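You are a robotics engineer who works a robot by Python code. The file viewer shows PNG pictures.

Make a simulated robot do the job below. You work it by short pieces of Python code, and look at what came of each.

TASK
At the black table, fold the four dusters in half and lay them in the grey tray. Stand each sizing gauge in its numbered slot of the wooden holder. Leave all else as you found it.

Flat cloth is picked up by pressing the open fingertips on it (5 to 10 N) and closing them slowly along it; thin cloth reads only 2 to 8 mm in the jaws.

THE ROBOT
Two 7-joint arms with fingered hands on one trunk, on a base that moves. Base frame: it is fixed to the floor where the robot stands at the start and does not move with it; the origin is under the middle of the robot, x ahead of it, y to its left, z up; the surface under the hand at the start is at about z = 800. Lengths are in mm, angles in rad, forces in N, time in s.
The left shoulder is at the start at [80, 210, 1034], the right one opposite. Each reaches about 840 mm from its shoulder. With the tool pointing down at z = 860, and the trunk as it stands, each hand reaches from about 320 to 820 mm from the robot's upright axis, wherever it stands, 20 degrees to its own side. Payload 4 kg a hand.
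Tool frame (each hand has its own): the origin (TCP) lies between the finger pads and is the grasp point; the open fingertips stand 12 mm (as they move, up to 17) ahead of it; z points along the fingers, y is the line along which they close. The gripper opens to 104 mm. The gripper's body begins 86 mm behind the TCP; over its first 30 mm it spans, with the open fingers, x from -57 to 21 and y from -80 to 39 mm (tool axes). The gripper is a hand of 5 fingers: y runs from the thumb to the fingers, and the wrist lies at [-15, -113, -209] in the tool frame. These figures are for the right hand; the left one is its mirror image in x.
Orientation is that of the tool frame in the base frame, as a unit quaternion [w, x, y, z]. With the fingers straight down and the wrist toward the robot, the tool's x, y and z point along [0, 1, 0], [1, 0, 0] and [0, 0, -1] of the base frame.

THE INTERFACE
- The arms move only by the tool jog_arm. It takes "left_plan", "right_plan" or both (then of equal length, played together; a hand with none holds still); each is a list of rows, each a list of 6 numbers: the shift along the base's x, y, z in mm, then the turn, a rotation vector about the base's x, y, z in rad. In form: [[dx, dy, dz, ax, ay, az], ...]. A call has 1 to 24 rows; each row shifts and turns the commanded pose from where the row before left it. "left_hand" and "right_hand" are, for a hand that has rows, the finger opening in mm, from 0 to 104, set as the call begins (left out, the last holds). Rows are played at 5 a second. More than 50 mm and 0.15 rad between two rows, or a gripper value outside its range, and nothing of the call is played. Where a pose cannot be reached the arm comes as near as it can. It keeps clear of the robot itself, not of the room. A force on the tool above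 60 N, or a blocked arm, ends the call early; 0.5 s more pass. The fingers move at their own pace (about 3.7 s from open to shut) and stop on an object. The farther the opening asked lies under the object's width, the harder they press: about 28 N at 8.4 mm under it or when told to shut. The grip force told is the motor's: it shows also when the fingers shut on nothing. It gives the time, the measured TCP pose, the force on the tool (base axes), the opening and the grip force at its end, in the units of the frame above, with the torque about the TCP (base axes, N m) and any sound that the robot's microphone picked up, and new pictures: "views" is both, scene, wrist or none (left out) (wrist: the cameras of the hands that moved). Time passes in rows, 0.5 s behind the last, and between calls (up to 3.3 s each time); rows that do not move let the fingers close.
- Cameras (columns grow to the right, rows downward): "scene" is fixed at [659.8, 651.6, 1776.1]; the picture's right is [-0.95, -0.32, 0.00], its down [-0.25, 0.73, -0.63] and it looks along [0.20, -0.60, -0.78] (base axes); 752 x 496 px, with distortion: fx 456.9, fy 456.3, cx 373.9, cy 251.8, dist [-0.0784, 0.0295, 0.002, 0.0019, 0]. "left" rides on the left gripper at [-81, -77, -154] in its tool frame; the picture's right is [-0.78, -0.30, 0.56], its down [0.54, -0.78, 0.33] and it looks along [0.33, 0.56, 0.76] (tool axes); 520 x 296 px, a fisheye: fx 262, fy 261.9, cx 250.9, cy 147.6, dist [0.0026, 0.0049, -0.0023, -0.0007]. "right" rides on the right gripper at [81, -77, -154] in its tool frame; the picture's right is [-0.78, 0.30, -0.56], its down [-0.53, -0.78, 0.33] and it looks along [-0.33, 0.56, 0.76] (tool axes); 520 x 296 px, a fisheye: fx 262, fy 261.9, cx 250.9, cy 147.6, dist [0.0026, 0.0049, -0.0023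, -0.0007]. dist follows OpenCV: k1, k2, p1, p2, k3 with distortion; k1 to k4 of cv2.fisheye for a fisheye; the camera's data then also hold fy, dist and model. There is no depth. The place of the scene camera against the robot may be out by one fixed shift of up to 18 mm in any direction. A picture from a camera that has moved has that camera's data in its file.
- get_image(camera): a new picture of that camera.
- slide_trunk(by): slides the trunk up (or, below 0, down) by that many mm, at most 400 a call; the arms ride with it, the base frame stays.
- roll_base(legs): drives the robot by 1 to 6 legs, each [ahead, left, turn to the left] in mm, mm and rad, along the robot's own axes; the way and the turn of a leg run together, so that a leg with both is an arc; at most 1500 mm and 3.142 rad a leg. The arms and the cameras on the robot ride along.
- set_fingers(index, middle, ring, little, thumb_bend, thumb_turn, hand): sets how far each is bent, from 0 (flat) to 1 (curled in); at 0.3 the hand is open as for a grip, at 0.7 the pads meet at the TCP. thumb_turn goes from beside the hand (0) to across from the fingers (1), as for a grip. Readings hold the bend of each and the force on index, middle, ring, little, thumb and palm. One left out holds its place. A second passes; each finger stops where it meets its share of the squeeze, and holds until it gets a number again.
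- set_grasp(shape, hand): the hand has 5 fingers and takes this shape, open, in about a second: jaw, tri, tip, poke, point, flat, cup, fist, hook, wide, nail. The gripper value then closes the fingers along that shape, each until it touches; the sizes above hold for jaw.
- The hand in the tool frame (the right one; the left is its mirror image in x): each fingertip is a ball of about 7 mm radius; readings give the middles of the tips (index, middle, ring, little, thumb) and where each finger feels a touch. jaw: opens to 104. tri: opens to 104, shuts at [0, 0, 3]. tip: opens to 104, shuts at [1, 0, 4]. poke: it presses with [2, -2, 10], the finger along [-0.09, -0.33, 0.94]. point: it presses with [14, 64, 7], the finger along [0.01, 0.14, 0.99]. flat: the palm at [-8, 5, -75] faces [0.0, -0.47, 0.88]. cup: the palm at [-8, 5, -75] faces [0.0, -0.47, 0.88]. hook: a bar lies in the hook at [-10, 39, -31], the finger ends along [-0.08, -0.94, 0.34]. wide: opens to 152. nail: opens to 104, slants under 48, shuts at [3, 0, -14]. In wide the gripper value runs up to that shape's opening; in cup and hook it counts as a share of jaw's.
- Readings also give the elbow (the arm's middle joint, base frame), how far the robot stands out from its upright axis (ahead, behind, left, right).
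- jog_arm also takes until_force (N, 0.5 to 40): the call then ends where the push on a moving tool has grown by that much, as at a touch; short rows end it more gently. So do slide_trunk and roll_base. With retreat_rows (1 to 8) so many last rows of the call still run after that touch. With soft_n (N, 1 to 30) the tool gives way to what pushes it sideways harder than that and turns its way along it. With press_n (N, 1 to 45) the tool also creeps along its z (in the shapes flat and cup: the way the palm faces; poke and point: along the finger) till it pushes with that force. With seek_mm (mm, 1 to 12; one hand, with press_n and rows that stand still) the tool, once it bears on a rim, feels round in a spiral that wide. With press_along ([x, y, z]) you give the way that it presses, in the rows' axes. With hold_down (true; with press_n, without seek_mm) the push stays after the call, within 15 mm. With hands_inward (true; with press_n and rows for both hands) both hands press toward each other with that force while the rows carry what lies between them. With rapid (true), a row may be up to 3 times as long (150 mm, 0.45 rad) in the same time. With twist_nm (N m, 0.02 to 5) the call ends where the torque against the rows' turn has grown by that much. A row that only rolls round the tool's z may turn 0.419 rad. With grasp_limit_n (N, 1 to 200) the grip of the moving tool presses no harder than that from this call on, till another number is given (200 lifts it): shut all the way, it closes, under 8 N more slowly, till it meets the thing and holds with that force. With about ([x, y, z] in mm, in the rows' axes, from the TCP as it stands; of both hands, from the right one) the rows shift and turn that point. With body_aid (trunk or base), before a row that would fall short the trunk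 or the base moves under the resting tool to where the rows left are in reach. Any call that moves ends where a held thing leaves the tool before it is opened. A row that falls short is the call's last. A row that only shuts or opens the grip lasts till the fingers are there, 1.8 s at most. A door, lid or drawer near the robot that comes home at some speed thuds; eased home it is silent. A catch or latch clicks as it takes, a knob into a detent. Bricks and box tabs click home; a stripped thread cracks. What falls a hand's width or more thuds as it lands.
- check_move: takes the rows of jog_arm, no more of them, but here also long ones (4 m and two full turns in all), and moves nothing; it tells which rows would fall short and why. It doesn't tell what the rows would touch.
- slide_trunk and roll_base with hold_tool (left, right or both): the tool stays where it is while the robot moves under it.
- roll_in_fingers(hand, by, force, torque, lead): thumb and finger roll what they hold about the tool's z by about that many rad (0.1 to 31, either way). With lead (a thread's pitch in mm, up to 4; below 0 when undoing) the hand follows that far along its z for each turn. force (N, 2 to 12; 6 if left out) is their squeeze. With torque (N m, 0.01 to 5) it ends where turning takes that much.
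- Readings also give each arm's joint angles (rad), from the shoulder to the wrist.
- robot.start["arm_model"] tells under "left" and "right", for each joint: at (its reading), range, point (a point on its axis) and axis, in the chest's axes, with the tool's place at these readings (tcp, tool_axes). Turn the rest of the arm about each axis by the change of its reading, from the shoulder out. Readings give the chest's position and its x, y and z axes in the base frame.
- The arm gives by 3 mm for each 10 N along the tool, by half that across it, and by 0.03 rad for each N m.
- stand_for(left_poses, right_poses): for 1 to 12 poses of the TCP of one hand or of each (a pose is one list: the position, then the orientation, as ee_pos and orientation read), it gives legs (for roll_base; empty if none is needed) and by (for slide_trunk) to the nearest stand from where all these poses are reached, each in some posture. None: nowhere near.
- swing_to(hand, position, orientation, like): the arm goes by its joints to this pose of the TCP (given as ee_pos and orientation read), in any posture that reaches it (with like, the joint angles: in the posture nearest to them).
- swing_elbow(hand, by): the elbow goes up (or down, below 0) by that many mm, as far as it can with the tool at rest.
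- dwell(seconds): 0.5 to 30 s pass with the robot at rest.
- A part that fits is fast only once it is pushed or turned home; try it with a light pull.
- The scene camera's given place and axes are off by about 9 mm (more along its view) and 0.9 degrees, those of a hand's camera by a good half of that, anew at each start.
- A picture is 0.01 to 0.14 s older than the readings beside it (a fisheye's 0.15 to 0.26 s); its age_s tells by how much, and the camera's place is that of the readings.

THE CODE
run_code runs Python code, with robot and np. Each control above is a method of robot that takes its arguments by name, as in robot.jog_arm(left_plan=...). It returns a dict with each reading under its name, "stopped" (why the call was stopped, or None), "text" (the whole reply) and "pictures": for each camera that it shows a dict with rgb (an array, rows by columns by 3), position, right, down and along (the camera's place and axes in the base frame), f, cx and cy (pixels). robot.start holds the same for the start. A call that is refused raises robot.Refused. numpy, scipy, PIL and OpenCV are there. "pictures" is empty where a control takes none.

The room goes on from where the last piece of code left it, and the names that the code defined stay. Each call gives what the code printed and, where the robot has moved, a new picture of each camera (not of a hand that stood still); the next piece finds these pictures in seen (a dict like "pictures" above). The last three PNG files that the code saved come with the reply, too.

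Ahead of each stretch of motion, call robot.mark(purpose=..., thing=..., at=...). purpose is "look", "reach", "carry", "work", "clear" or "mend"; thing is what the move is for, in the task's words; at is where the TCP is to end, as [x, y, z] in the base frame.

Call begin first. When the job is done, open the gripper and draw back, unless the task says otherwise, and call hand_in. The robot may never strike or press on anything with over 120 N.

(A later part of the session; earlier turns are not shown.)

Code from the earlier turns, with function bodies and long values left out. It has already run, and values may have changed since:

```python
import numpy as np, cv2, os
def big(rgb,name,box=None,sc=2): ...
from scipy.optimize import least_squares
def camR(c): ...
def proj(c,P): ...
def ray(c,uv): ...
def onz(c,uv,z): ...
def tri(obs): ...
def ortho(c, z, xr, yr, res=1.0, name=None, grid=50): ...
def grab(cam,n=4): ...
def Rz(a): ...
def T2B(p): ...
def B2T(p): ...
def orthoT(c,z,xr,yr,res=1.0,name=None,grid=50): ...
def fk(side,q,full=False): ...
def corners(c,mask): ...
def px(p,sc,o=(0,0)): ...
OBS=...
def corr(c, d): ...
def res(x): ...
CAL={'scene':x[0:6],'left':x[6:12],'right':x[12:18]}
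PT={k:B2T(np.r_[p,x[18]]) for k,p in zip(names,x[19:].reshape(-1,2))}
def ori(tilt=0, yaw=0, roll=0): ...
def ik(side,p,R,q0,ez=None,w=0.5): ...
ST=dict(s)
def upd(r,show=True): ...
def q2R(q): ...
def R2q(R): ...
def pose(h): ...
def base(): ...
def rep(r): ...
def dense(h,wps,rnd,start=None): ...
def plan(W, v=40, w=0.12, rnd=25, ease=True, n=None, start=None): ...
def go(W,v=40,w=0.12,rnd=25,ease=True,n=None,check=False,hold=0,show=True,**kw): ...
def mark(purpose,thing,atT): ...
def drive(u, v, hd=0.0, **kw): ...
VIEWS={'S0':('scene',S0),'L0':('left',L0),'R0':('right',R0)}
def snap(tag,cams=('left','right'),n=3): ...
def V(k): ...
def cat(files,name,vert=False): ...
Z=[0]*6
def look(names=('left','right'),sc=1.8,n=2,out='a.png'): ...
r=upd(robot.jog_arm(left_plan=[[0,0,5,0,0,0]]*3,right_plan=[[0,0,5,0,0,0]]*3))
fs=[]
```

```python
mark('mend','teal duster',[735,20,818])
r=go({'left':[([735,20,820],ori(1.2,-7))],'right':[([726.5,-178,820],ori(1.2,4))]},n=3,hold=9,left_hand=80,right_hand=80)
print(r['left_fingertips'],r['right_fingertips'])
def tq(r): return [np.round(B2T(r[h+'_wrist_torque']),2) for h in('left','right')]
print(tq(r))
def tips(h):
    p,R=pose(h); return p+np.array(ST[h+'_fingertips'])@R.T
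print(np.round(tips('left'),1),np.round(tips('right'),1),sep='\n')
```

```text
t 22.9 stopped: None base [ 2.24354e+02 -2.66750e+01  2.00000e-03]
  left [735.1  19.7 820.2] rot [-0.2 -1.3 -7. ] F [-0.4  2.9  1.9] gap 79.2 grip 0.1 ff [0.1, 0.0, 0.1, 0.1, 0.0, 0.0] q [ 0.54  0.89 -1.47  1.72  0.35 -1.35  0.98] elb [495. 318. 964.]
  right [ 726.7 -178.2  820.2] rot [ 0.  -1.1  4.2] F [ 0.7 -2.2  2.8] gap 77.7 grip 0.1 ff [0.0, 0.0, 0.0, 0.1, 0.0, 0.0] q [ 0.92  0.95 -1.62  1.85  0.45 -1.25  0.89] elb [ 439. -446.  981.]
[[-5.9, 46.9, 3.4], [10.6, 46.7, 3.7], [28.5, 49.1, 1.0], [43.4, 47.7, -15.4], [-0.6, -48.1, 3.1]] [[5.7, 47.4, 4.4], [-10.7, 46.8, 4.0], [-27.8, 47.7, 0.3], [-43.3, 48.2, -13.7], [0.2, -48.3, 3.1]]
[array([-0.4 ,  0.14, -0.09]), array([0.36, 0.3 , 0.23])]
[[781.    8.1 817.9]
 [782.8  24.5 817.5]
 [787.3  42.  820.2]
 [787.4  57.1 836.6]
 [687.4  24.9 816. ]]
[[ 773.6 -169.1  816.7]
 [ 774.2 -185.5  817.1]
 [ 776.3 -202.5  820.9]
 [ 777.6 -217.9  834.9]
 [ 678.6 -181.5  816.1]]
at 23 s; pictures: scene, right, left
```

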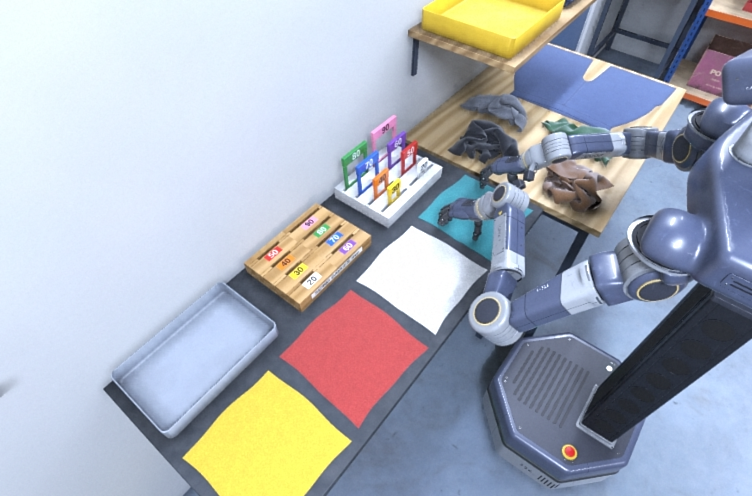

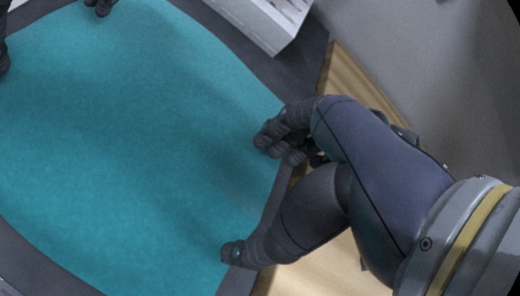

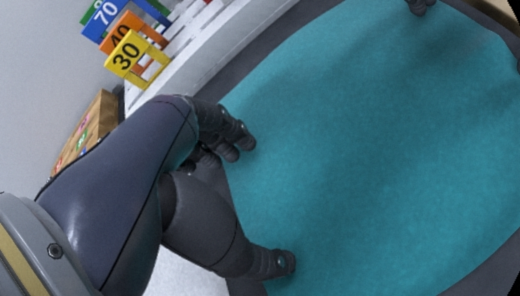

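```python
mark('mend','teal duster',[735,20,812])
r=go({'left':[([735,20,814],ori(0,-7))],'right':[([726.5,-178,814],ori(0,4))]},n=2,hold=7,press_n=11)
print(tq(r)); print(np.round(tips('left'),1),np.round(tips('right'),1),sep='\n')
print({k:v for k,v in r.items() if 'touch' in k or 'mean' in k})
snap('5')
```

```text
t 25.2 stopped: None base [ 2.24354e+02 -2.66750e+01  2.00000e-03]
  left [736.4  20.6 811.9] rot [-0.1 -0.8 -6.9] F [-1.   2.1 10.5] gap 79.2 grip 0.0 ff [0.0, 0.0, 0.0, 0.0, 0.0, 0.0] q [ 0.54  0.88 -1.48  1.7   0.35 -1.34  0.97] elb [494. 316. 962.]
  right [ 727.1 -177.6  811.8] rot [ 0.1 -0.3  4. ] F [ 2.3 -1.4 10.4] gap 81.0 grip 0.1 ff [0.0, 0.0, 0.0, 0.0, 0.1, 0.0] q [ 0.91  0.94 -1.62  1.82  0.45 -1.24  0.89] elb [ 440. -443.  978.]
[array([-0.06, -0.12,  0.15]), array([0.11, 0.23, 0.27])]
[[782.3   9.1 809.1]
 [784.   25.5 808.8]
 [788.5  43.  811.5]
 [788.7  58.  827.9]
 [688.   25.8 807.8]]
[[ 774.  -168.6  807.7]
 [ 774.6 -185.   808.1]
 [ 776.6 -202.   811.7]
 [ 778.1 -217.5  825.7]
 [ 678.9 -180.8  808.4]]
{'left_mean force': [0.42, 1.94, 9.36], 'right_mean force': [0.75, -2.22, 9.05]}
at 25 s; pictures: scene, right, left
```

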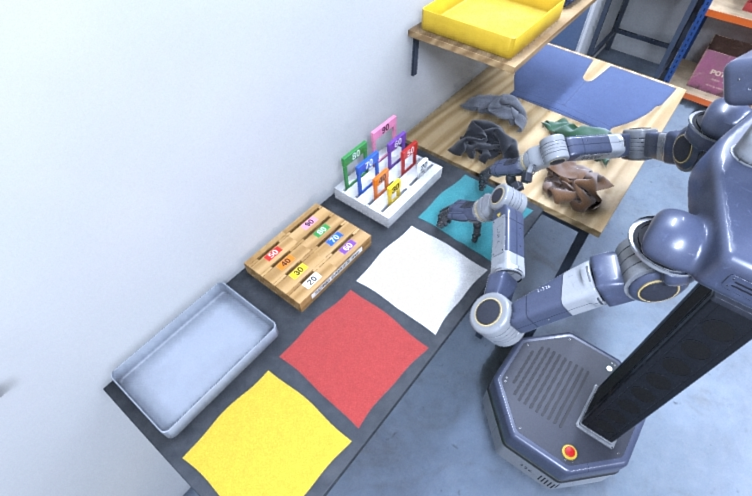

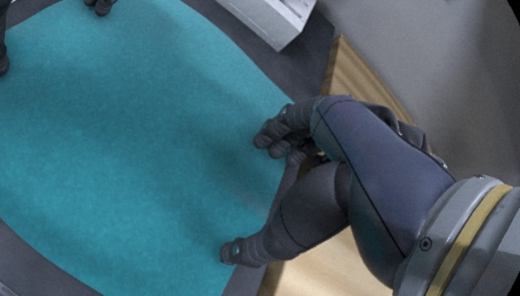

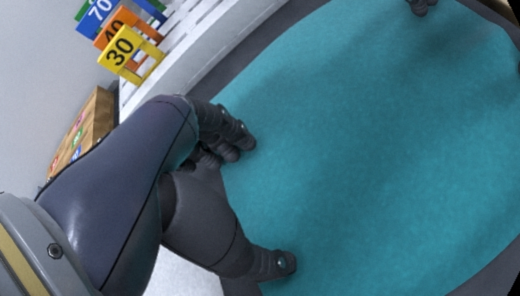

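```python
mark('work','teal duster',[735,20,812])
r=upd(robot.jog_arm(left_plan=[Z]*4,right_plan=[Z]*4,press_n=11,left_hand=55,right_hand=55))
print(tq(r)); print(np.round(tips('left'),1),np.round(tips('right'),1),sep='\n')
def orth2(z=802.5,xr=(590,890),yr=(-260,110),res=0.42,cams=('left','right'),out='a.png'):
    fs=[]
    for c in cams:
        orthoT(corr(grab(c,2),CAL[c]),z,xr,yr,res,f'_{c}.png'); fs.append(f'_{c}.png')
    cat(fs,out)
orth2()
```

```text
t 26.9 stopped: stopped in row 3 (left hand): the held thing left the tool; the commanded pose is now the measured one base [ 2.24354e+02 -2.66750e+01  2.00000e-03]
  left [739.6  19.2 812.6] rot [-0.2 -0.9 -7.2] F [1.2 2.  5.2] gap 59.4 grip 0.1 ff [0.1, 0.1, 0.1, 0.0, 0.1, 0.1] q [ 0.53  0.88 -1.47  1.69  0.35 -1.33  0.96] elb [494. 315. 962.]
  right [ 730.1 -177.2  811.4] rot [-0.  -0.8  4.2] F [ 2.6 -0.8  2.8] gap 25.8 grip 10.0 ff [0.0, 0.0, 0.0, 0.0, 0.1, 0.0] q [ 0.91  0.94 -1.62  1.82  0.44 -1.23  0.88] elb [ 440. -442.  977.]
[array([-0.29, -0.05, -0.16]), array([0.29, 0.17, 0.2 ])]
[[780.6   7.9 808.8]
 [779.6  25.9 809.6]
 [778.2  41.5 813.6]
 [780.7  56.9 825.1]
 [704.2  24.6 808.8]]
[[ 739.2 -171.2  810. ]
 [ 755.4 -186.6  808.6]
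 [ 749.1 -203.4  812.3]
 [ 752.  -218.7  823.2]
 [ 720.2 -177.2  811.6]]
at 27 s; pictures: scene, right, left, a.png
```

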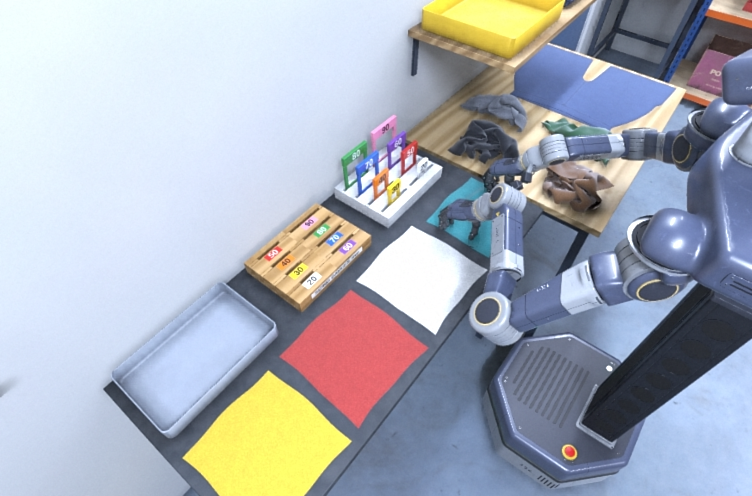

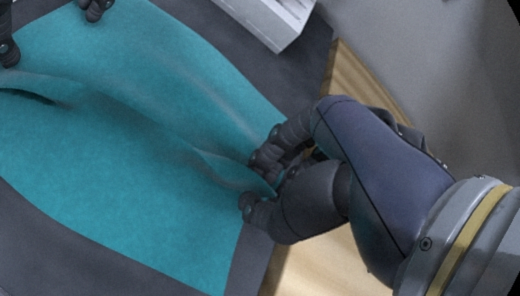

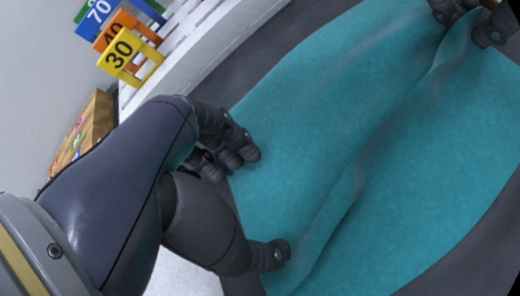

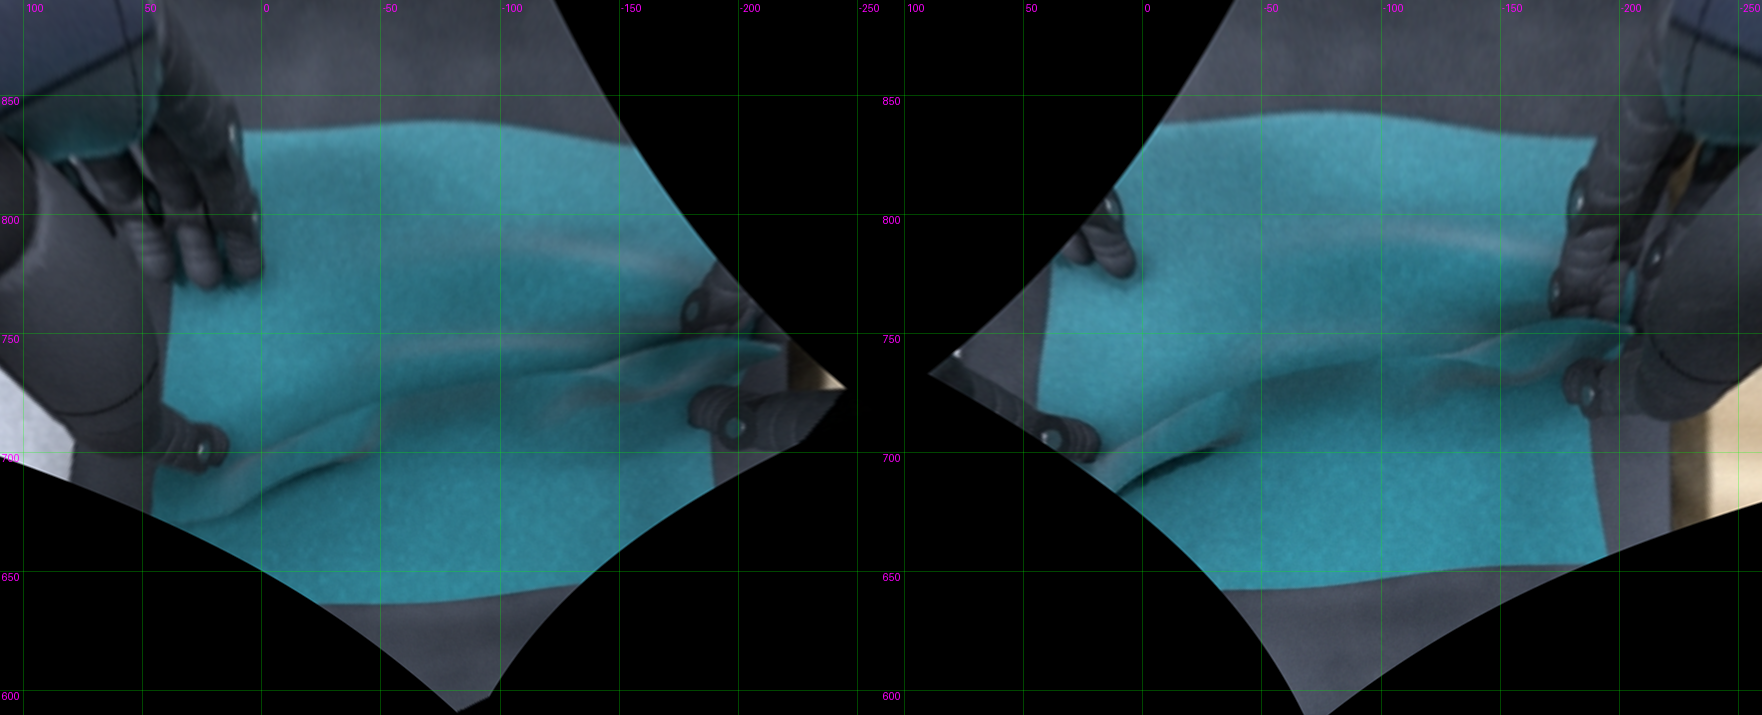

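```python
print(r['text'])
look(n=3)
big(grab('scene',3)['rgb'],'b.png',(400,150,560,290),7)
```

```text
clock: 26.9
left_ee_pos: [701.6, -234.9, 812.6]
left_orientation: [0.007, 0.854, 0.521, 0.003]
left_ft_force: [1.8, 1.5, 5.2]
left_mean force: [3.11, -0.95, 6.74]
left_wrist_torque: [-0.29, 0.05, -0.16]
left_finger_gap: 59.4
left_grip_force: 0.1
left_shape: jaw
left_bend: [0.43, 0.46, 0.49, 0.49, 0.5, 1.0]
left_finger forces: [0.1, 0.1, 0.1, 0.0, 0.1, 0.1]
left_fingertips: [[-6.1, 42.0, 4.4], [11.7, 38.8, 3.6], [26.9, 35.5, -0.5], [42.5, 36.2, -12.0], [0.9, -35.9, 3.3]]
left_joint angles: [0.534, 0.881, -1.468, 1.693, 0.353, -1.332, 0.965]
left_elbow: [572.0, 127.0, 962.0]
right_ee_pos: [625.5, -416.2, 811.4]
right_orientation: [0.006, 0.798, 0.603, 0.004]
right_ft_force: [2.2, -1.6, 2.8]
right_mean force: [2.0, -1.6, 9.52]
right_wrist_torque: [0.33, 0.06, 0.2]
right_finger_gap: 25.8
right_grip_force: 10.0
right_shape: jaw
right_bend: [0.7, 0.58, 0.63, 0.63, 0.63, 1.0]
right_finger forces: [0.0, 0.0, 0.0, 0.0, 0.1, 0.0]
right_fingertips: [[5.3, 9.5, 1.5], [-11.2, 24.5, 3.2], [-27.5, 17.0, -0.6], [-43.0, 19.0, -11.5], [0.7, -9.9, -0.3]]
right_joint angles: [0.908, 0.935, -1.625, 1.822, 0.442, -1.232, 0.885]
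right_elbow: [262.0, -566.0, 977.0]
left joints allow a turn about the tool's z of: [3.491, -2.269]
right joints allow a turn about the tool's z of: [2.269, -3.491]
trunk travel left (down, up): [-529.0, 311.0]
robot x, y, heading: [201.7, -101.8, -0.347]
stands out: [580.0, 270.0, 420.0, 490.0]
chest position: [205.6, -106.4, 1154.2]
chest axes: [[0.9396, -0.3422, -0.0029], [0.3422, 0.9396, 0.0004], [0.0026, -0.0013, 1.0]]
stopped in row 3 (left hand): the held thing left the tool; the commanded pose is now the measured one
at 28 s; pictures: a.png, b.png
```

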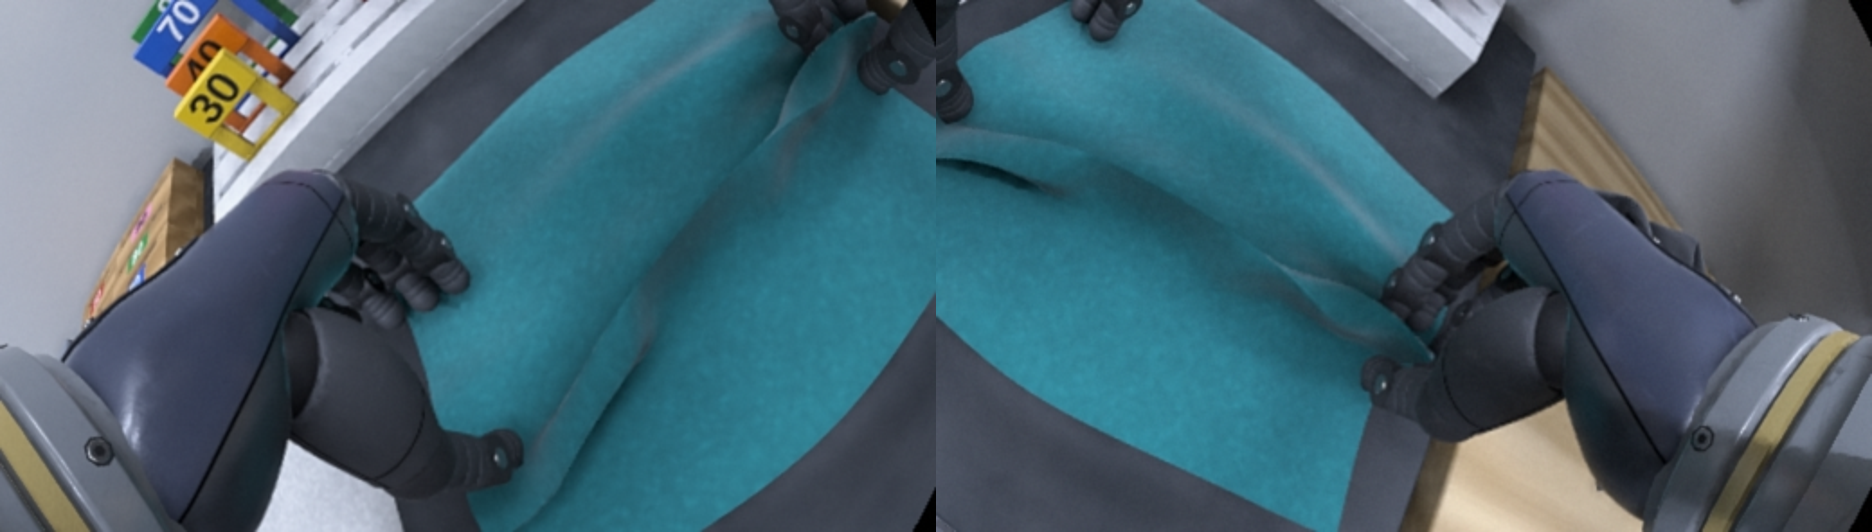

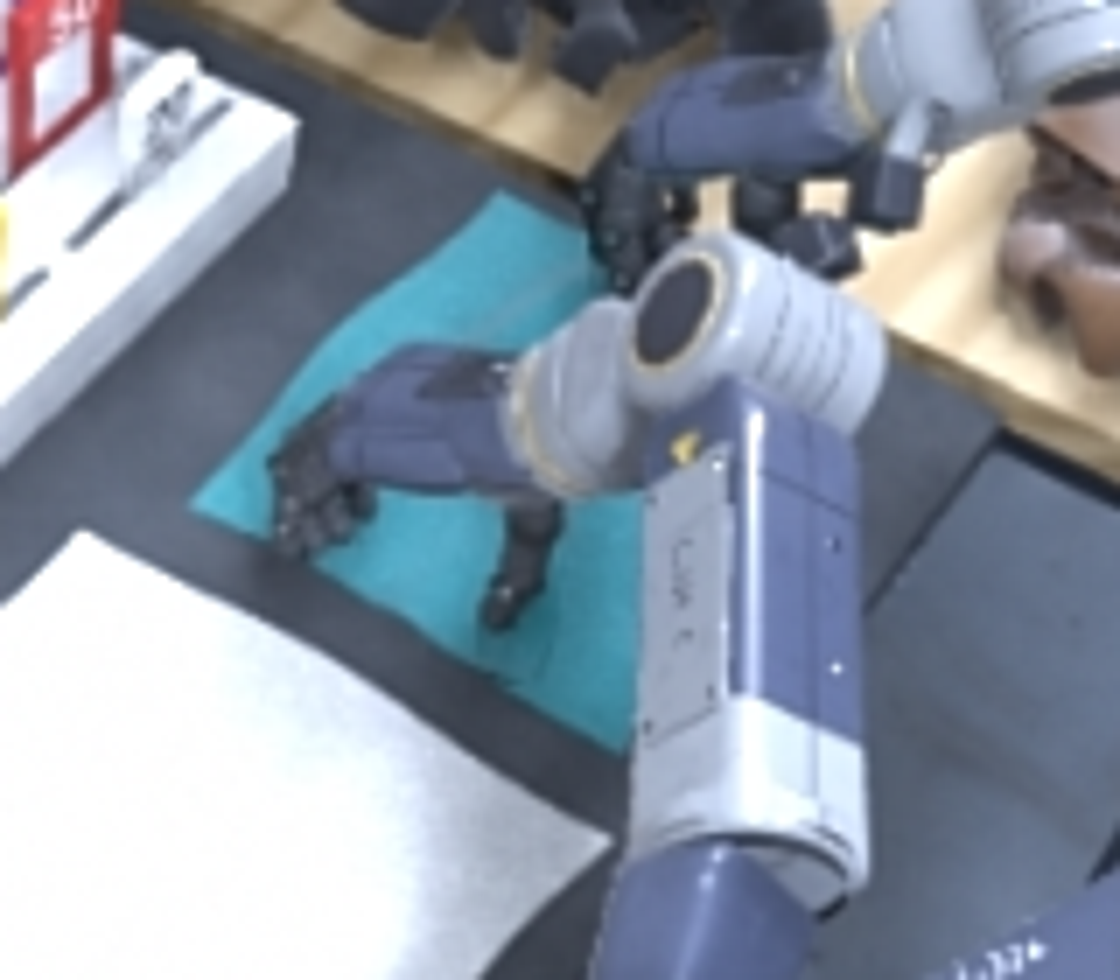

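```python
mark('mend','teal duster',[655,27,840])
RL=ori(0,-7); RR=ori(0,7)
r=go({'left':[([738,19,850],RL),([650,27,850],RL)],'right':[([730,-177,850],RR),([672,-176,850],RR)]},v=18,rnd=15,left_hand=40,right_hand=44)
orth2(xr=(570,870))
```

```text
t 30.3 stopped: None base [ 2.24354e+02 -2.66750e+01  2.00000e-03]
  left [648.7  26.7 848.1] rot [-0.3  0.  -7.1] F [0.6 0.7 1.3] gap 55.2 grip 0.1 ff [0.0, 0.0, 0.0, 0.0, 0.0, 0.0] q [ 0.65  0.84 -1.57  2.05  0.31 -1.59  1.06] elb [471. 331. 953.]
  right [ 671.4 -175.9  849.5] rot [0.2 0.1 6.7] F [-0.6 -2.5  0.5] gap 43.8 grip 0.1 ff [0.1, 0.0, 0.0, 0.1, 0.0, 0.0] q [ 1.02  0.96 -1.65  2.07  0.49 -1.38  0.89] elb [ 419. -459.  983.]
at 31 s; pictures: scene, right, left, a.png
```

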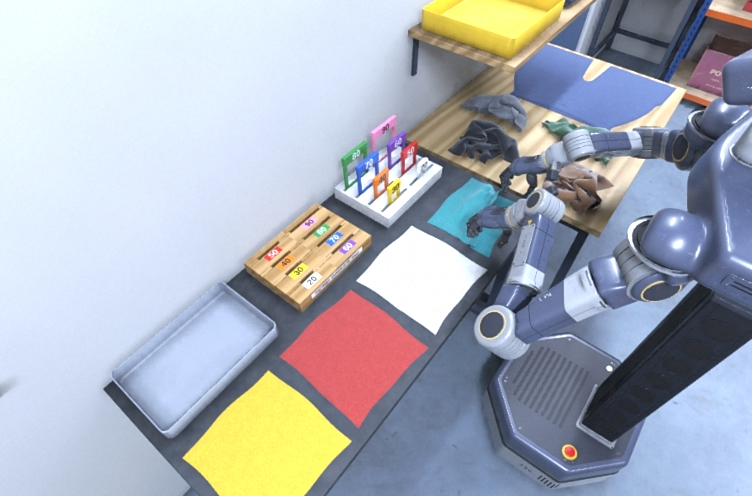

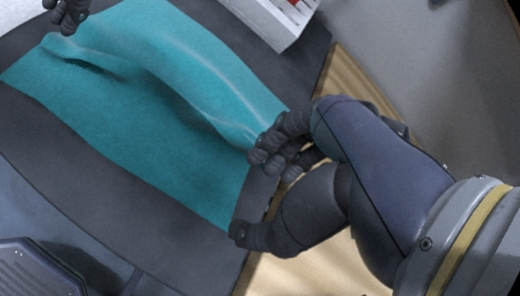

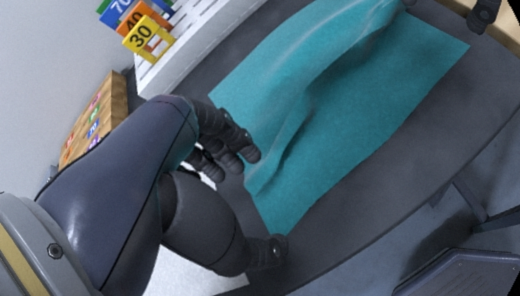

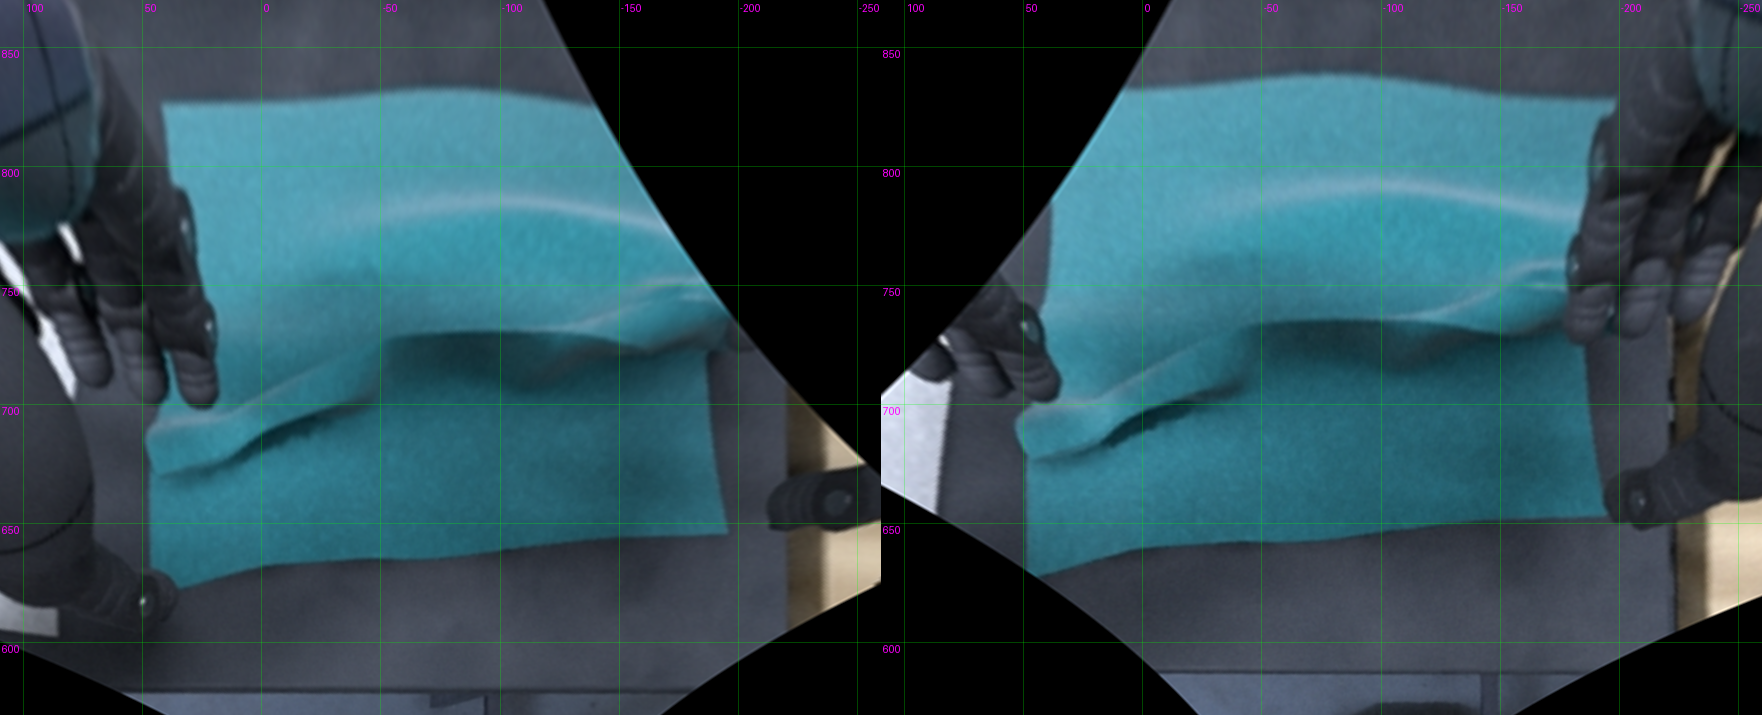

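```python
from scipy.ndimage import map_coordinates, gaussian_filter
snap('6')
old=Rz(np.radians(-19.3))
def o2n(p): return B2T(old@np.r_[p,0])[:2]
COR={'t':[PT[k][:2] for k in('tRL','tRR','tFR','tFL')],'w':[PT[k][:2] for k in('wRL','wRR','wFR','wFL')],
     'r':[o2n(p) for p in((868,592),(855,347),(607,363),(620,608))],'y':[o2n(p) for p in((866,877),(863,631),(615,638),(618,884))]}
def colscore(rgb,k):
    f=rgb.astype(float); R_,G_,B_=f[...,0],f[...,1],f[...,2]
    return {'t':G_-R_,'w':(R_+G_+B_)/3,'r':R_-G_,'y':R_-B_}[k]
EP=[]  # duster, side, point, outward normal
NS=14
for k,c in COR.items():
    c=np.array(c); cen=c.mean(0)
    for i in range(4):
        a,b=c[i],c[(i+1)%4]; t=(b-a)/np.linalg.norm(b-a); n=np.array([t[1],-t[0]]); n*=np.sign(n@(a-cen))
        for f in np.linspace(.05,.95,NS): EP.append([k,i,a+(b-a)*f,n.copy()])
GONE={'t':set('3456789')}
def valid(vk,k): 
    return int(vk[1:])<=LAST[k]
LAST={'t':2,'w':99,'r':99,'y':99}
def edgeobs(z,span=12):
    out=[]
    for vk,(cam,c0) in VIEWS.items():
        c=V(vk); sc={k:colscore(c0['rgb'],k) for k in COR}; lum=c0['rgb'].mean(2); H,Wd=lum.shape
        for j,(k,i,p,n) in enumerate(EP):
            if not valid(vk,k): continue
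            t=np.linspace(-span,span,81); Pw=T2B(np.c_[p+t[:,None]*n,np.full(len(t),z)])
            if ((Pw[40]-c['position'])@c['along'])<30: continue
            uv=proj(c,Pw)
            if uv[:,0].min()<2 or uv[:,1].min()<2 or uv[:,0].max()>Wd-3 or uv[:,1].max()>H-3: continue
            if np.linalg.norm(uv[0]-uv[-1])<5: continue
            pr=map_coordinates(sc[k],uv.T[::-1],order=1); lu=map_coordinates(lum,uv.T[::-1],order=1)
            hi,lo=pr[:8].mean(),pr[-8:].mean()
            if hi-lo<(70 if k=='w' else 35) or not 45<lu[-8:].mean()<135: continue
            # luminance is sharper than chroma: use it where it has contrast
            q=lu if lu[:8].mean()-lu[-8:].mean()>30 else pr
            hi,lo=q[:8].mean(),q[-8:].mean(); m=(hi+lo)/2
            cr=np.where((q[:-1]>=m)&(q[1:]<m))[0]
            if len(cr)!=1: continue
            a=cr[0]; fr=(q[a]-m)/(q[a]-q[a+1]); out.append((vk,j,uv[a]+(uv[a+1]-uv[a])*fr,np.linalg.norm(uv[a+1]-uv[a])/(t[1]-t[0])))
    return out
PO=[(('S0','L0','R0')[('scene','left','right').index(o[0])],o[2],o[3]) for o in OBS]
def calib(z0,iters=3,zprior=(802,0.7)):
    global CAL
    z=z0
    for it in range(iters):
        E=edgeobs(z); byv={}
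        for vk,j,uv,g in E: byv.setdefault(vk,[]).append((j,uv,g))
        byv={k:(np.array([a[0] for a in v]),np.array([a[1] for a in v]),np.array([a[2] for a in v])) for k,v in byv.items()}
        Pn=np.array([e[2] for e in EP]); Nn=np.array([e[3] for e in EP])
        def offs(x):
            D={'scene':x[0:6],'left':x[6:12],'right':x[12:18]}; J=[];O=[];G=[];Rr=[]
            for vk,(j,uv,g) in byv.items():
                cam,c=VIEWS[vk]; q=B2T(onz(corr(c,D[cam]),uv,x[18]))[:,:2]
                J.append(j); O.append(((q-Pn[j])*Nn[j]).sum(1)); G.append(1/np.hypot(0.3/g,0.4))
            return np.concatenate(J),np.concatenate(O),np.concatenate(G)
        rw=None
        def f(x):
            J,O,G=offs(x); w=G**2*(1 if rw is None else rw)
            m=np.bincount(J,w*O,len(EP))/np.maximum(np.bincount(J,w,len(EP)),1e-9)
            f.m=m; f.r=(O-m[J])*G
            return np.r_[(O-m[J])*np.sqrt(w)*0.5,x[0:3]/8,x[3:6]/0.009,x[6:9]/3,x[9:12]/0.005,x[12:15]/3,x[15:18]/0.005,(x[18]-zprior[0])/zprior[1]]
        xx=np.r_[CAL['scene'],CAL['left'],CAL['right'],z]
        for _ in range(4):
            sol=least_squares(f,xx,x_scale='jac'); xx=sol.x; f(xx); rw=1/(1+(f.r/1.5)**2)
        CAL={'scene':xx[0:6],'left':xx[6:12],'right':xx[12:18]}; z=xx[18]
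        for j,e in enumerate(EP): e[2]=e[2]+f.m[j]*e[3]
        for j0 in range(0,len(EP),NS):
            pts=np.array([e[2] for e in EP[j0:j0+NS]]); g=np.gradient(pts,axis=0)
            for e,t in zip(EP[j0:j0+NS],g):
                n=np.array([t[1],-t[0]])/np.linalg.norm(t); e[3]=n*np.sign(n@e[3])
        print(it,len(E),'median',np.median(np.abs(f.r)).round(2),'z',round(z,2))
    sd=np.sqrt(np.diag(np.linalg.inv(sol.jac.T@sol.jac)))
    for i,k in enumerate(CAL): print(k,np.round(CAL[k][:3],1),np.round(CAL[k][3:],4),'sd',np.round(sd[6*i:6*i+3],1),np.round(sd[6*i+3:6*i+6],4))
    return z
ZT=calib(802.5)
orth2(z=ZT,xr=(570,870))
```

```text
0 546 median 0.26 z 802.12
1 553 median 0.21 z 802.1
2 552 median 0.21 z 802.1
scene [-9.4  3.6 -4.9] [-0.0042  0.0102  0.0167] sd [3.8 4.8 3.9] [0.0038 0.0029 0.0028]
left [-4.2  0.2  7.8] [-0.0013 -0.0007  0.0005] sd [1.2 1.3 0.8] [0.0023 0.0022 0.0018]
right [-2.8  2.6 -5.3] [0.0052 0.0096 0.0105] sd [1.3 1.1 0.9] [0.0016 0.0016 0.0015]
at 35 s; pictures: a.png
```

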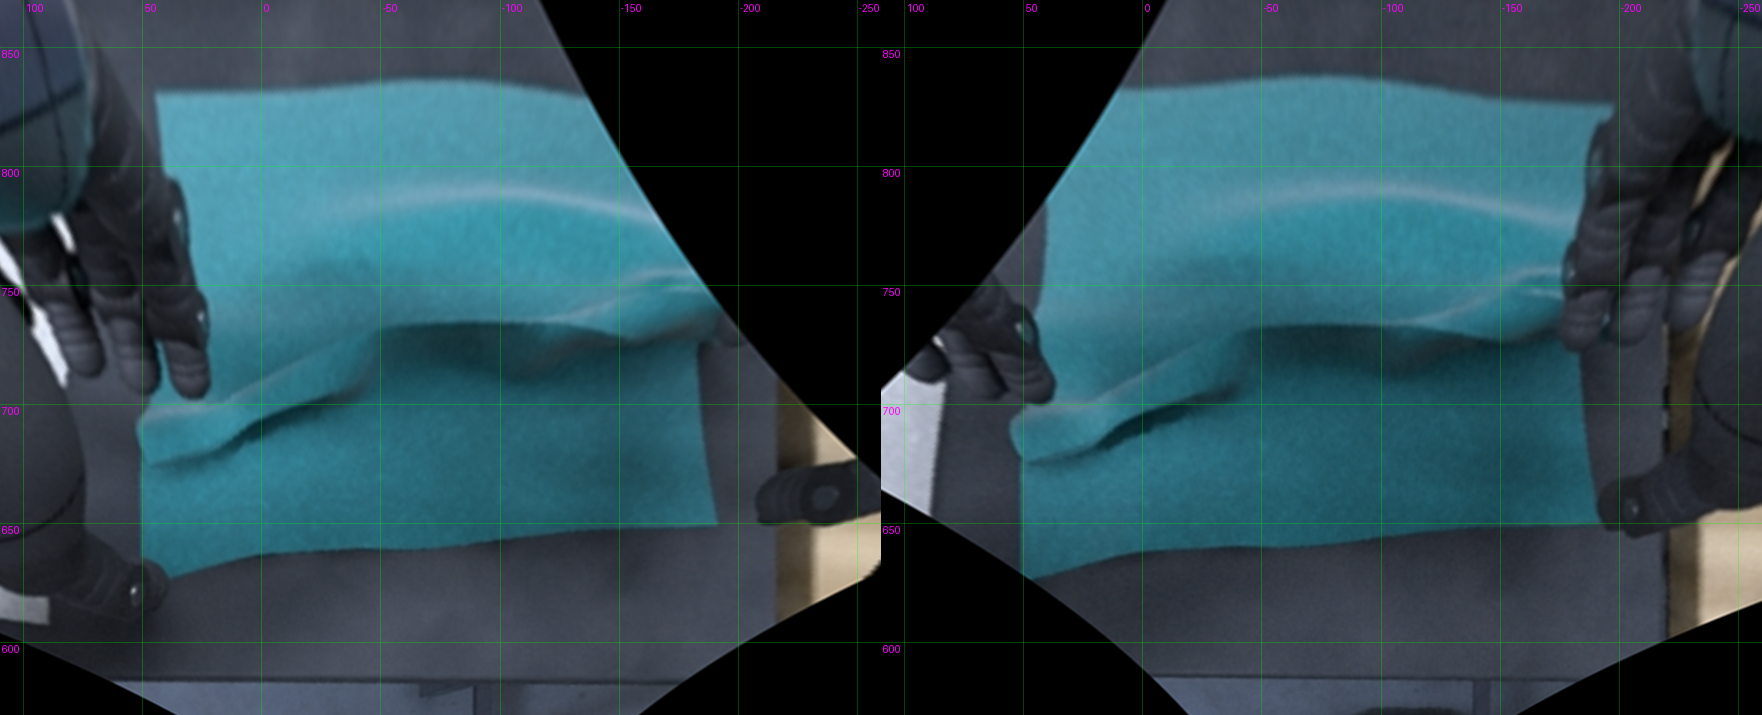

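```python
mark('mend','teal duster',[648,32,812])
r=go({'left':[([648,32,830],RL),([648,32,817],RL)],'right':[([673,-171,830],RR),([673,-171,817],RR)]},n=6,left_hand=30,right_hand=30,hold=1)
print(np.round(tips('left'),1),np.round(tips('right'),1),sep='\n'); print(tq(r))
```

```text
t 37.2 stopped: None base [ 2.24354e+02 -2.66750e+01  2.00000e-03]
  left [647.9  32.8 816.8] rot [ 0.1 -0.1 -6.8] F [-1.1  0.3  4. ] gap 29.1 grip 0.1 ff [0.1, 0.0, 0.0, 0.1, 0.0, 0.0] q [ 0.73  0.78 -1.68  2.01  0.23 -1.5   1.06] elb [451. 338. 943.]
  right [ 672.9 -170.9  816.4] rot [-0.2 -0.1  7.1] F [-0.1 -1.1  0.7] gap 29.7 grip 0.0 ff [0.1, 0.1, 0.1, 0.0, 0.0, 0.0] q [ 1.03  0.91 -1.75  2.01  0.4  -1.29  0.91] elb [ 411. -455.  973.]
[[669.3  24.2 812.4]
 [671.4  40.7 813.2]
 [673.4  58.4 816.8]
 [677.7  71.9 829. ]
 [625.3  36.1 813.8]]
[[ 694.1 -162.5  812.1]
 [ 696.5 -178.8  812.3]
 [ 699.  -196.   817.3]
 [ 703.2 -208.9  829.3]
 [ 650.4 -173.7  813.4]]
[array([0.07, 0.19, 0.09]), array([0.21, 0.03, 0.16])]
at 37 s; pictures: scene, right, left
```

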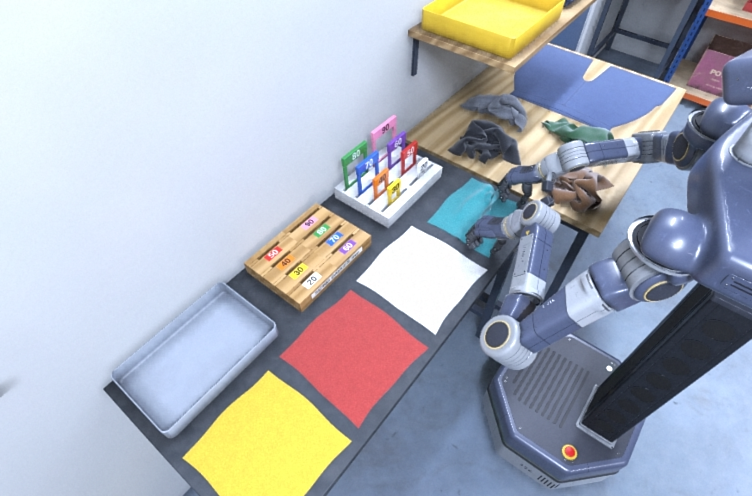

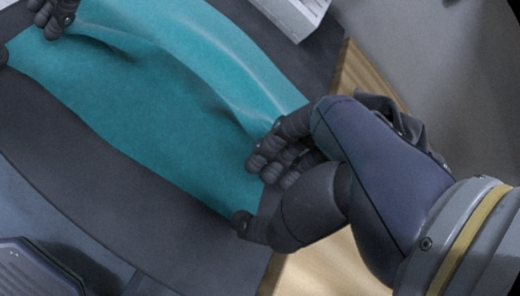

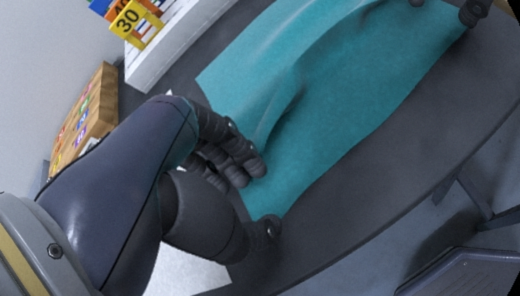

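```python
d=[[0,0,-3,0,0,0],[0,0,-2,0,0,0]]+[Z]*4
r=upd(robot.jog_arm(left_plan=d,right_plan=d,press_n=11)); print(tq(r))
mark('work','teal duster',[648,32,811])
d=[[0,0,-0.3,0,0,0]]*8+[Z]*2
r=upd(robot.jog_arm(left_plan=d,right_plan=d,press_n=11,left_hand=0,right_hand=0,grasp_limit_n=7))
print(r['left_fingertips'],r['right_fingertips'])
look()
```

```text
t 38.9 stopped: None base [ 2.24388e+02 -2.67690e+01  2.00000e-03]
  left [647.8  32.3 812.6] rot [-0.  -0.4 -6.9] F [-1.6 -0.3 10.1] gap 27.9 grip 0.1 ff [0.0, 0.0, 0.0, 0.0, 0.7, 0.0] q [ 0.74  0.77 -1.7   2.    0.21 -1.48  1.06] elb [449. 338. 941.]
  right [ 673.5 -171.1  811.9] rot [-0.  -0.8  6.9] F [-0.2 -3.3  9.6] gap 31.2 grip 0.2 ff [0.0, 0.1, 0.0, 0.1, 1.4, 0.0] q [ 1.05  0.9  -1.77  2.    0.37 -1.27  0.91] elb [ 408. -454.  970.]
[array([-0.04,  0.03,  0.07]), array([ 0.37, -0.13,  0.15])]
t 42.9 stopped: None base [ 2.24354e+02 -2.66750e+01  2.00000e-03]
  left [650.   31.9 811.6] rot [ 0.1 -0.9 -6.9] F [ 1.5 -0.1 11.6] gap 1.5 grip 7.6 ff [0.0, 0.1, 0.0, 0.0, 0.1, 0.0] q [ 0.74  0.77 -1.7   2.    0.2  -1.47  1.06] elb [448. 337. 940.]
  right [ 672.3 -170.3  811. ] rot [-0.1 -0.6  7.2] F [-1.3 -0.4 11.5] gap 7.8 grip 6.9 ff [0.0, 0.0, 0.0, 0.0, 0.1, 0.0] q [ 1.05  0.89 -1.77  2.    0.37 -1.27  0.9 ] elb [ 408. -454.  970.]
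[[-5.5, 11.8, 2.6], [10.2, 9.8, 3.5], [28.0, 5.7, -0.2], [42.2, 7.8, -12.6], [0.1, 3.2, 0.2]] [[5.5, 9.7, 3.3], [-11.0, 17.6, 3.3], [-27.7, 12.3, 1.5], [-42.3, 13.2, -12.1], [-0.7, -2.9, 1.7]]
at 43 s; pictures: scene, right, left, a.png
```

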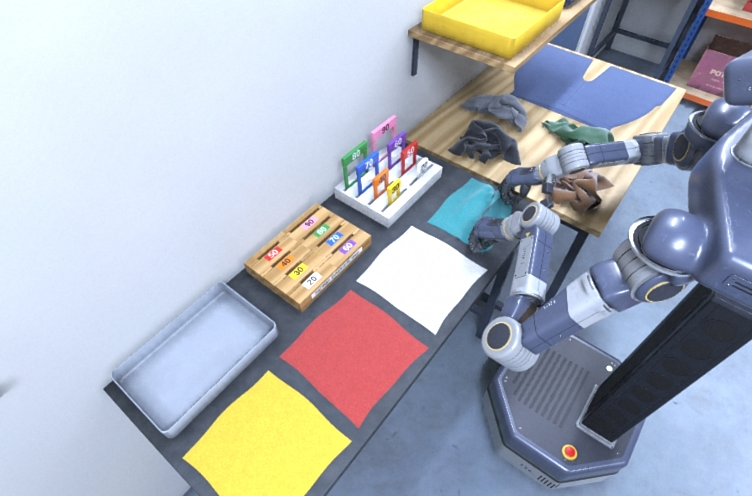

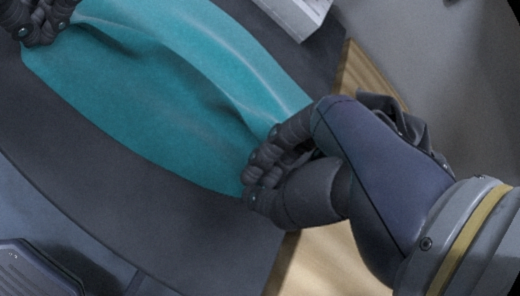

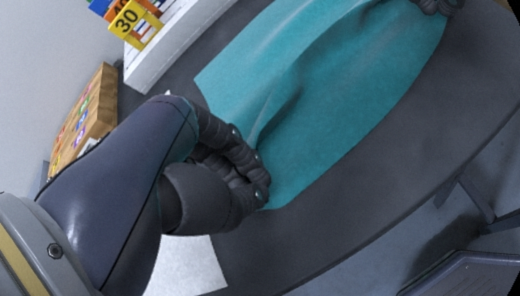

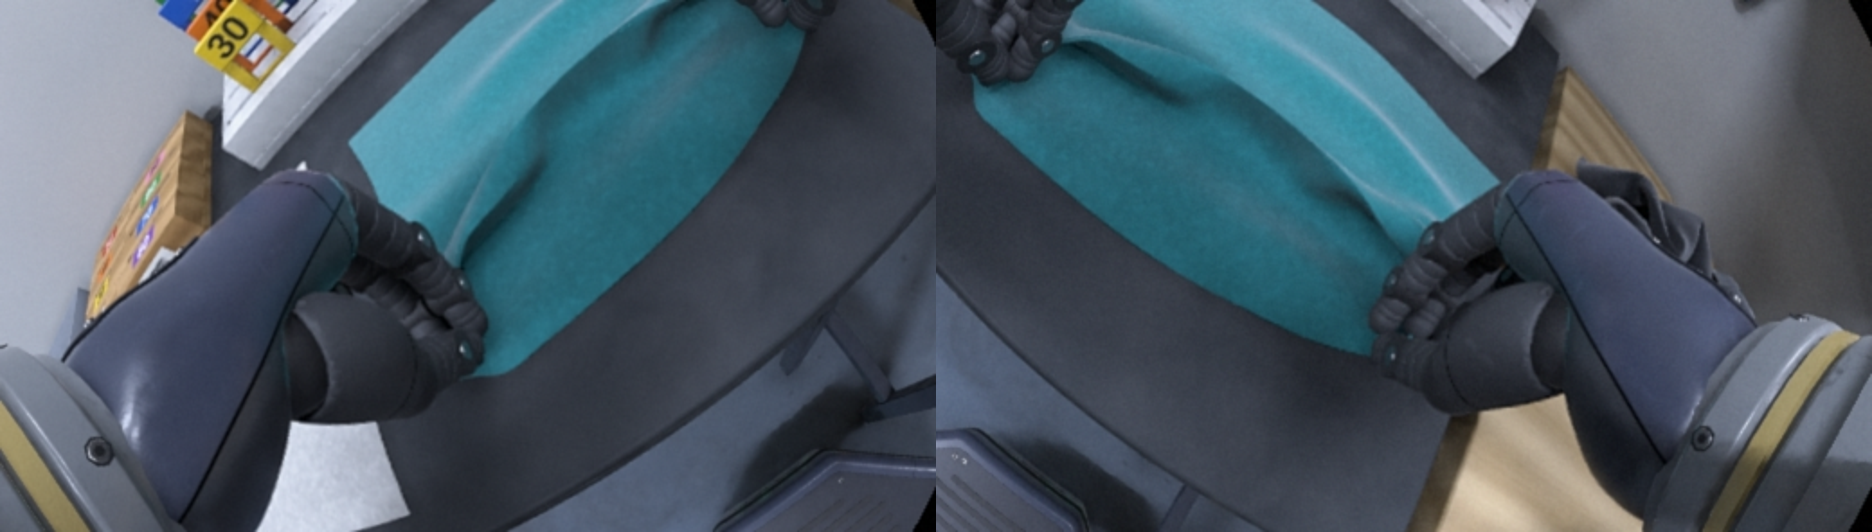

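```python
mark('work','teal duster',[660,33,860])
r=go({'left':[([655,32,850],RL)],'right':[([672,-170,850],RR)]},n=5,left_hand=0,right_hand=0,grasp_limit_n=14)
print(r['left_fingertips'],r['right_fingertips'])
look()
```

```text
t 44.0 stopped: stopped in row 5 (right hand): the held thing left the tool; the commanded pose is now the measured one base [ 2.24354e+02 -2.66750e+01  2.00000e-03]
  left [652.4  32.8 842.3] rot [-0.2  1.  -6.9] F [-1.3 -0.2 -2. ] gap 0.0 grip 13.4 ff [0.0, 0.0, 0.1, 0.0, 0.0, 0.0] q [ 0.67  0.82 -1.56  2.03  0.31 -1.57  1.02] elb [465. 332. 948.]
  right [ 672.6 -169.9  842.7] rot [-0.1  0.6  7.1] F [0.2 0.8 2. ] gap 0.0 grip 0.0 ff [0.1, 0.0, 0.1, 0.1, 0.0, 0.0] q [ 0.99  0.94 -1.65  2.05  0.48 -1.38  0.89] elb [ 423. -454.  979.]
[[-5.6, 14.1, 3.9], [9.4, 7.0, 3.0], [28.0, 5.7, -0.2], [42.2, 7.8, -12.6], [0.6, 6.1, 1.2]] [[6.0, 9.8, 4.9], [-11.0, 13.7, 3.7], [-28.4, 6.0, 1.1], [-42.3, 8.4, -11.9], [-1.4, -2.3, 2.9]]
at 44 s; pictures: scene, right, left, a.png
```

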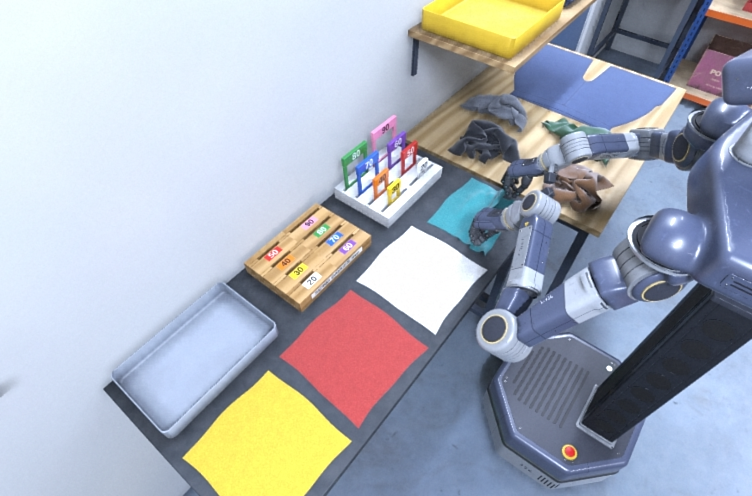

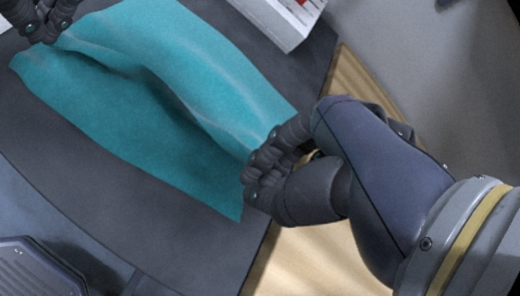

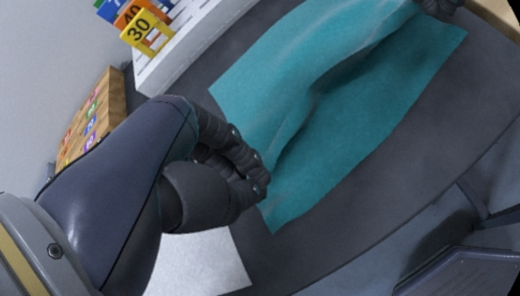

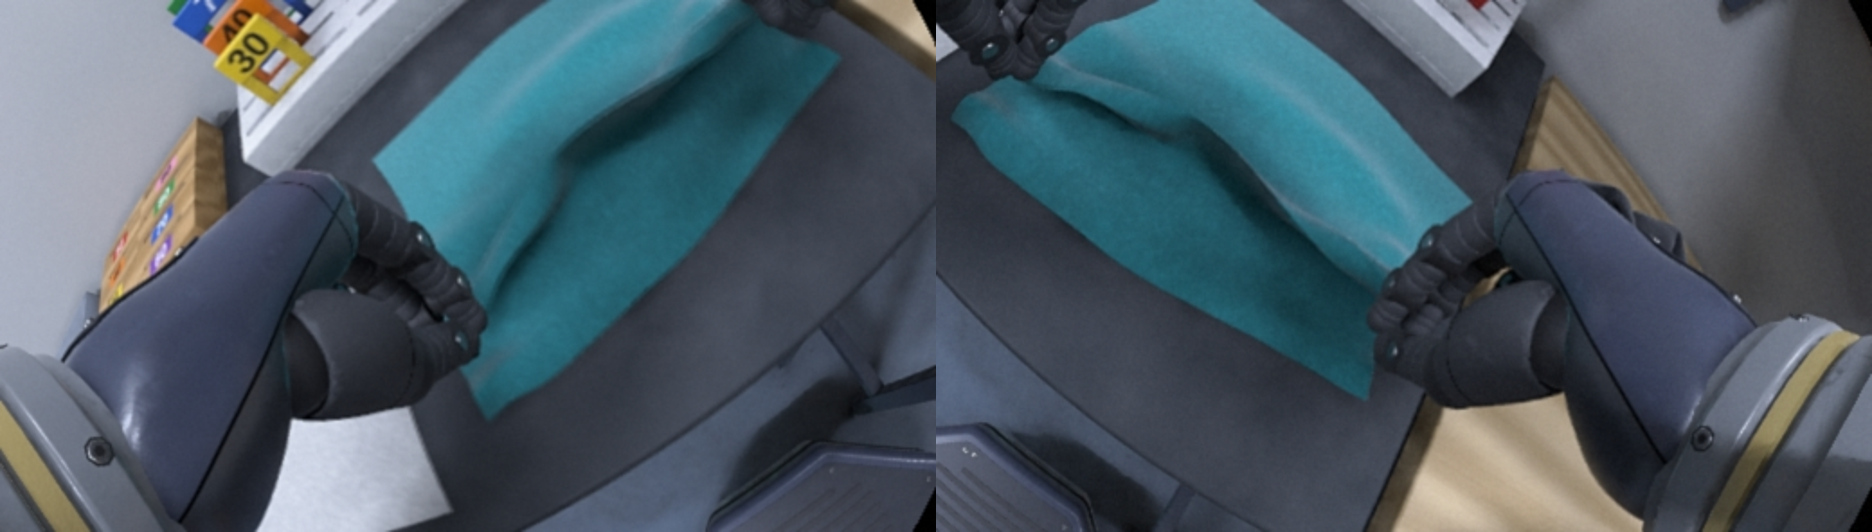

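```python
orth2(z=ZT,xr=(570,870))
```

```text
at 44 s; pictures: a.png
```

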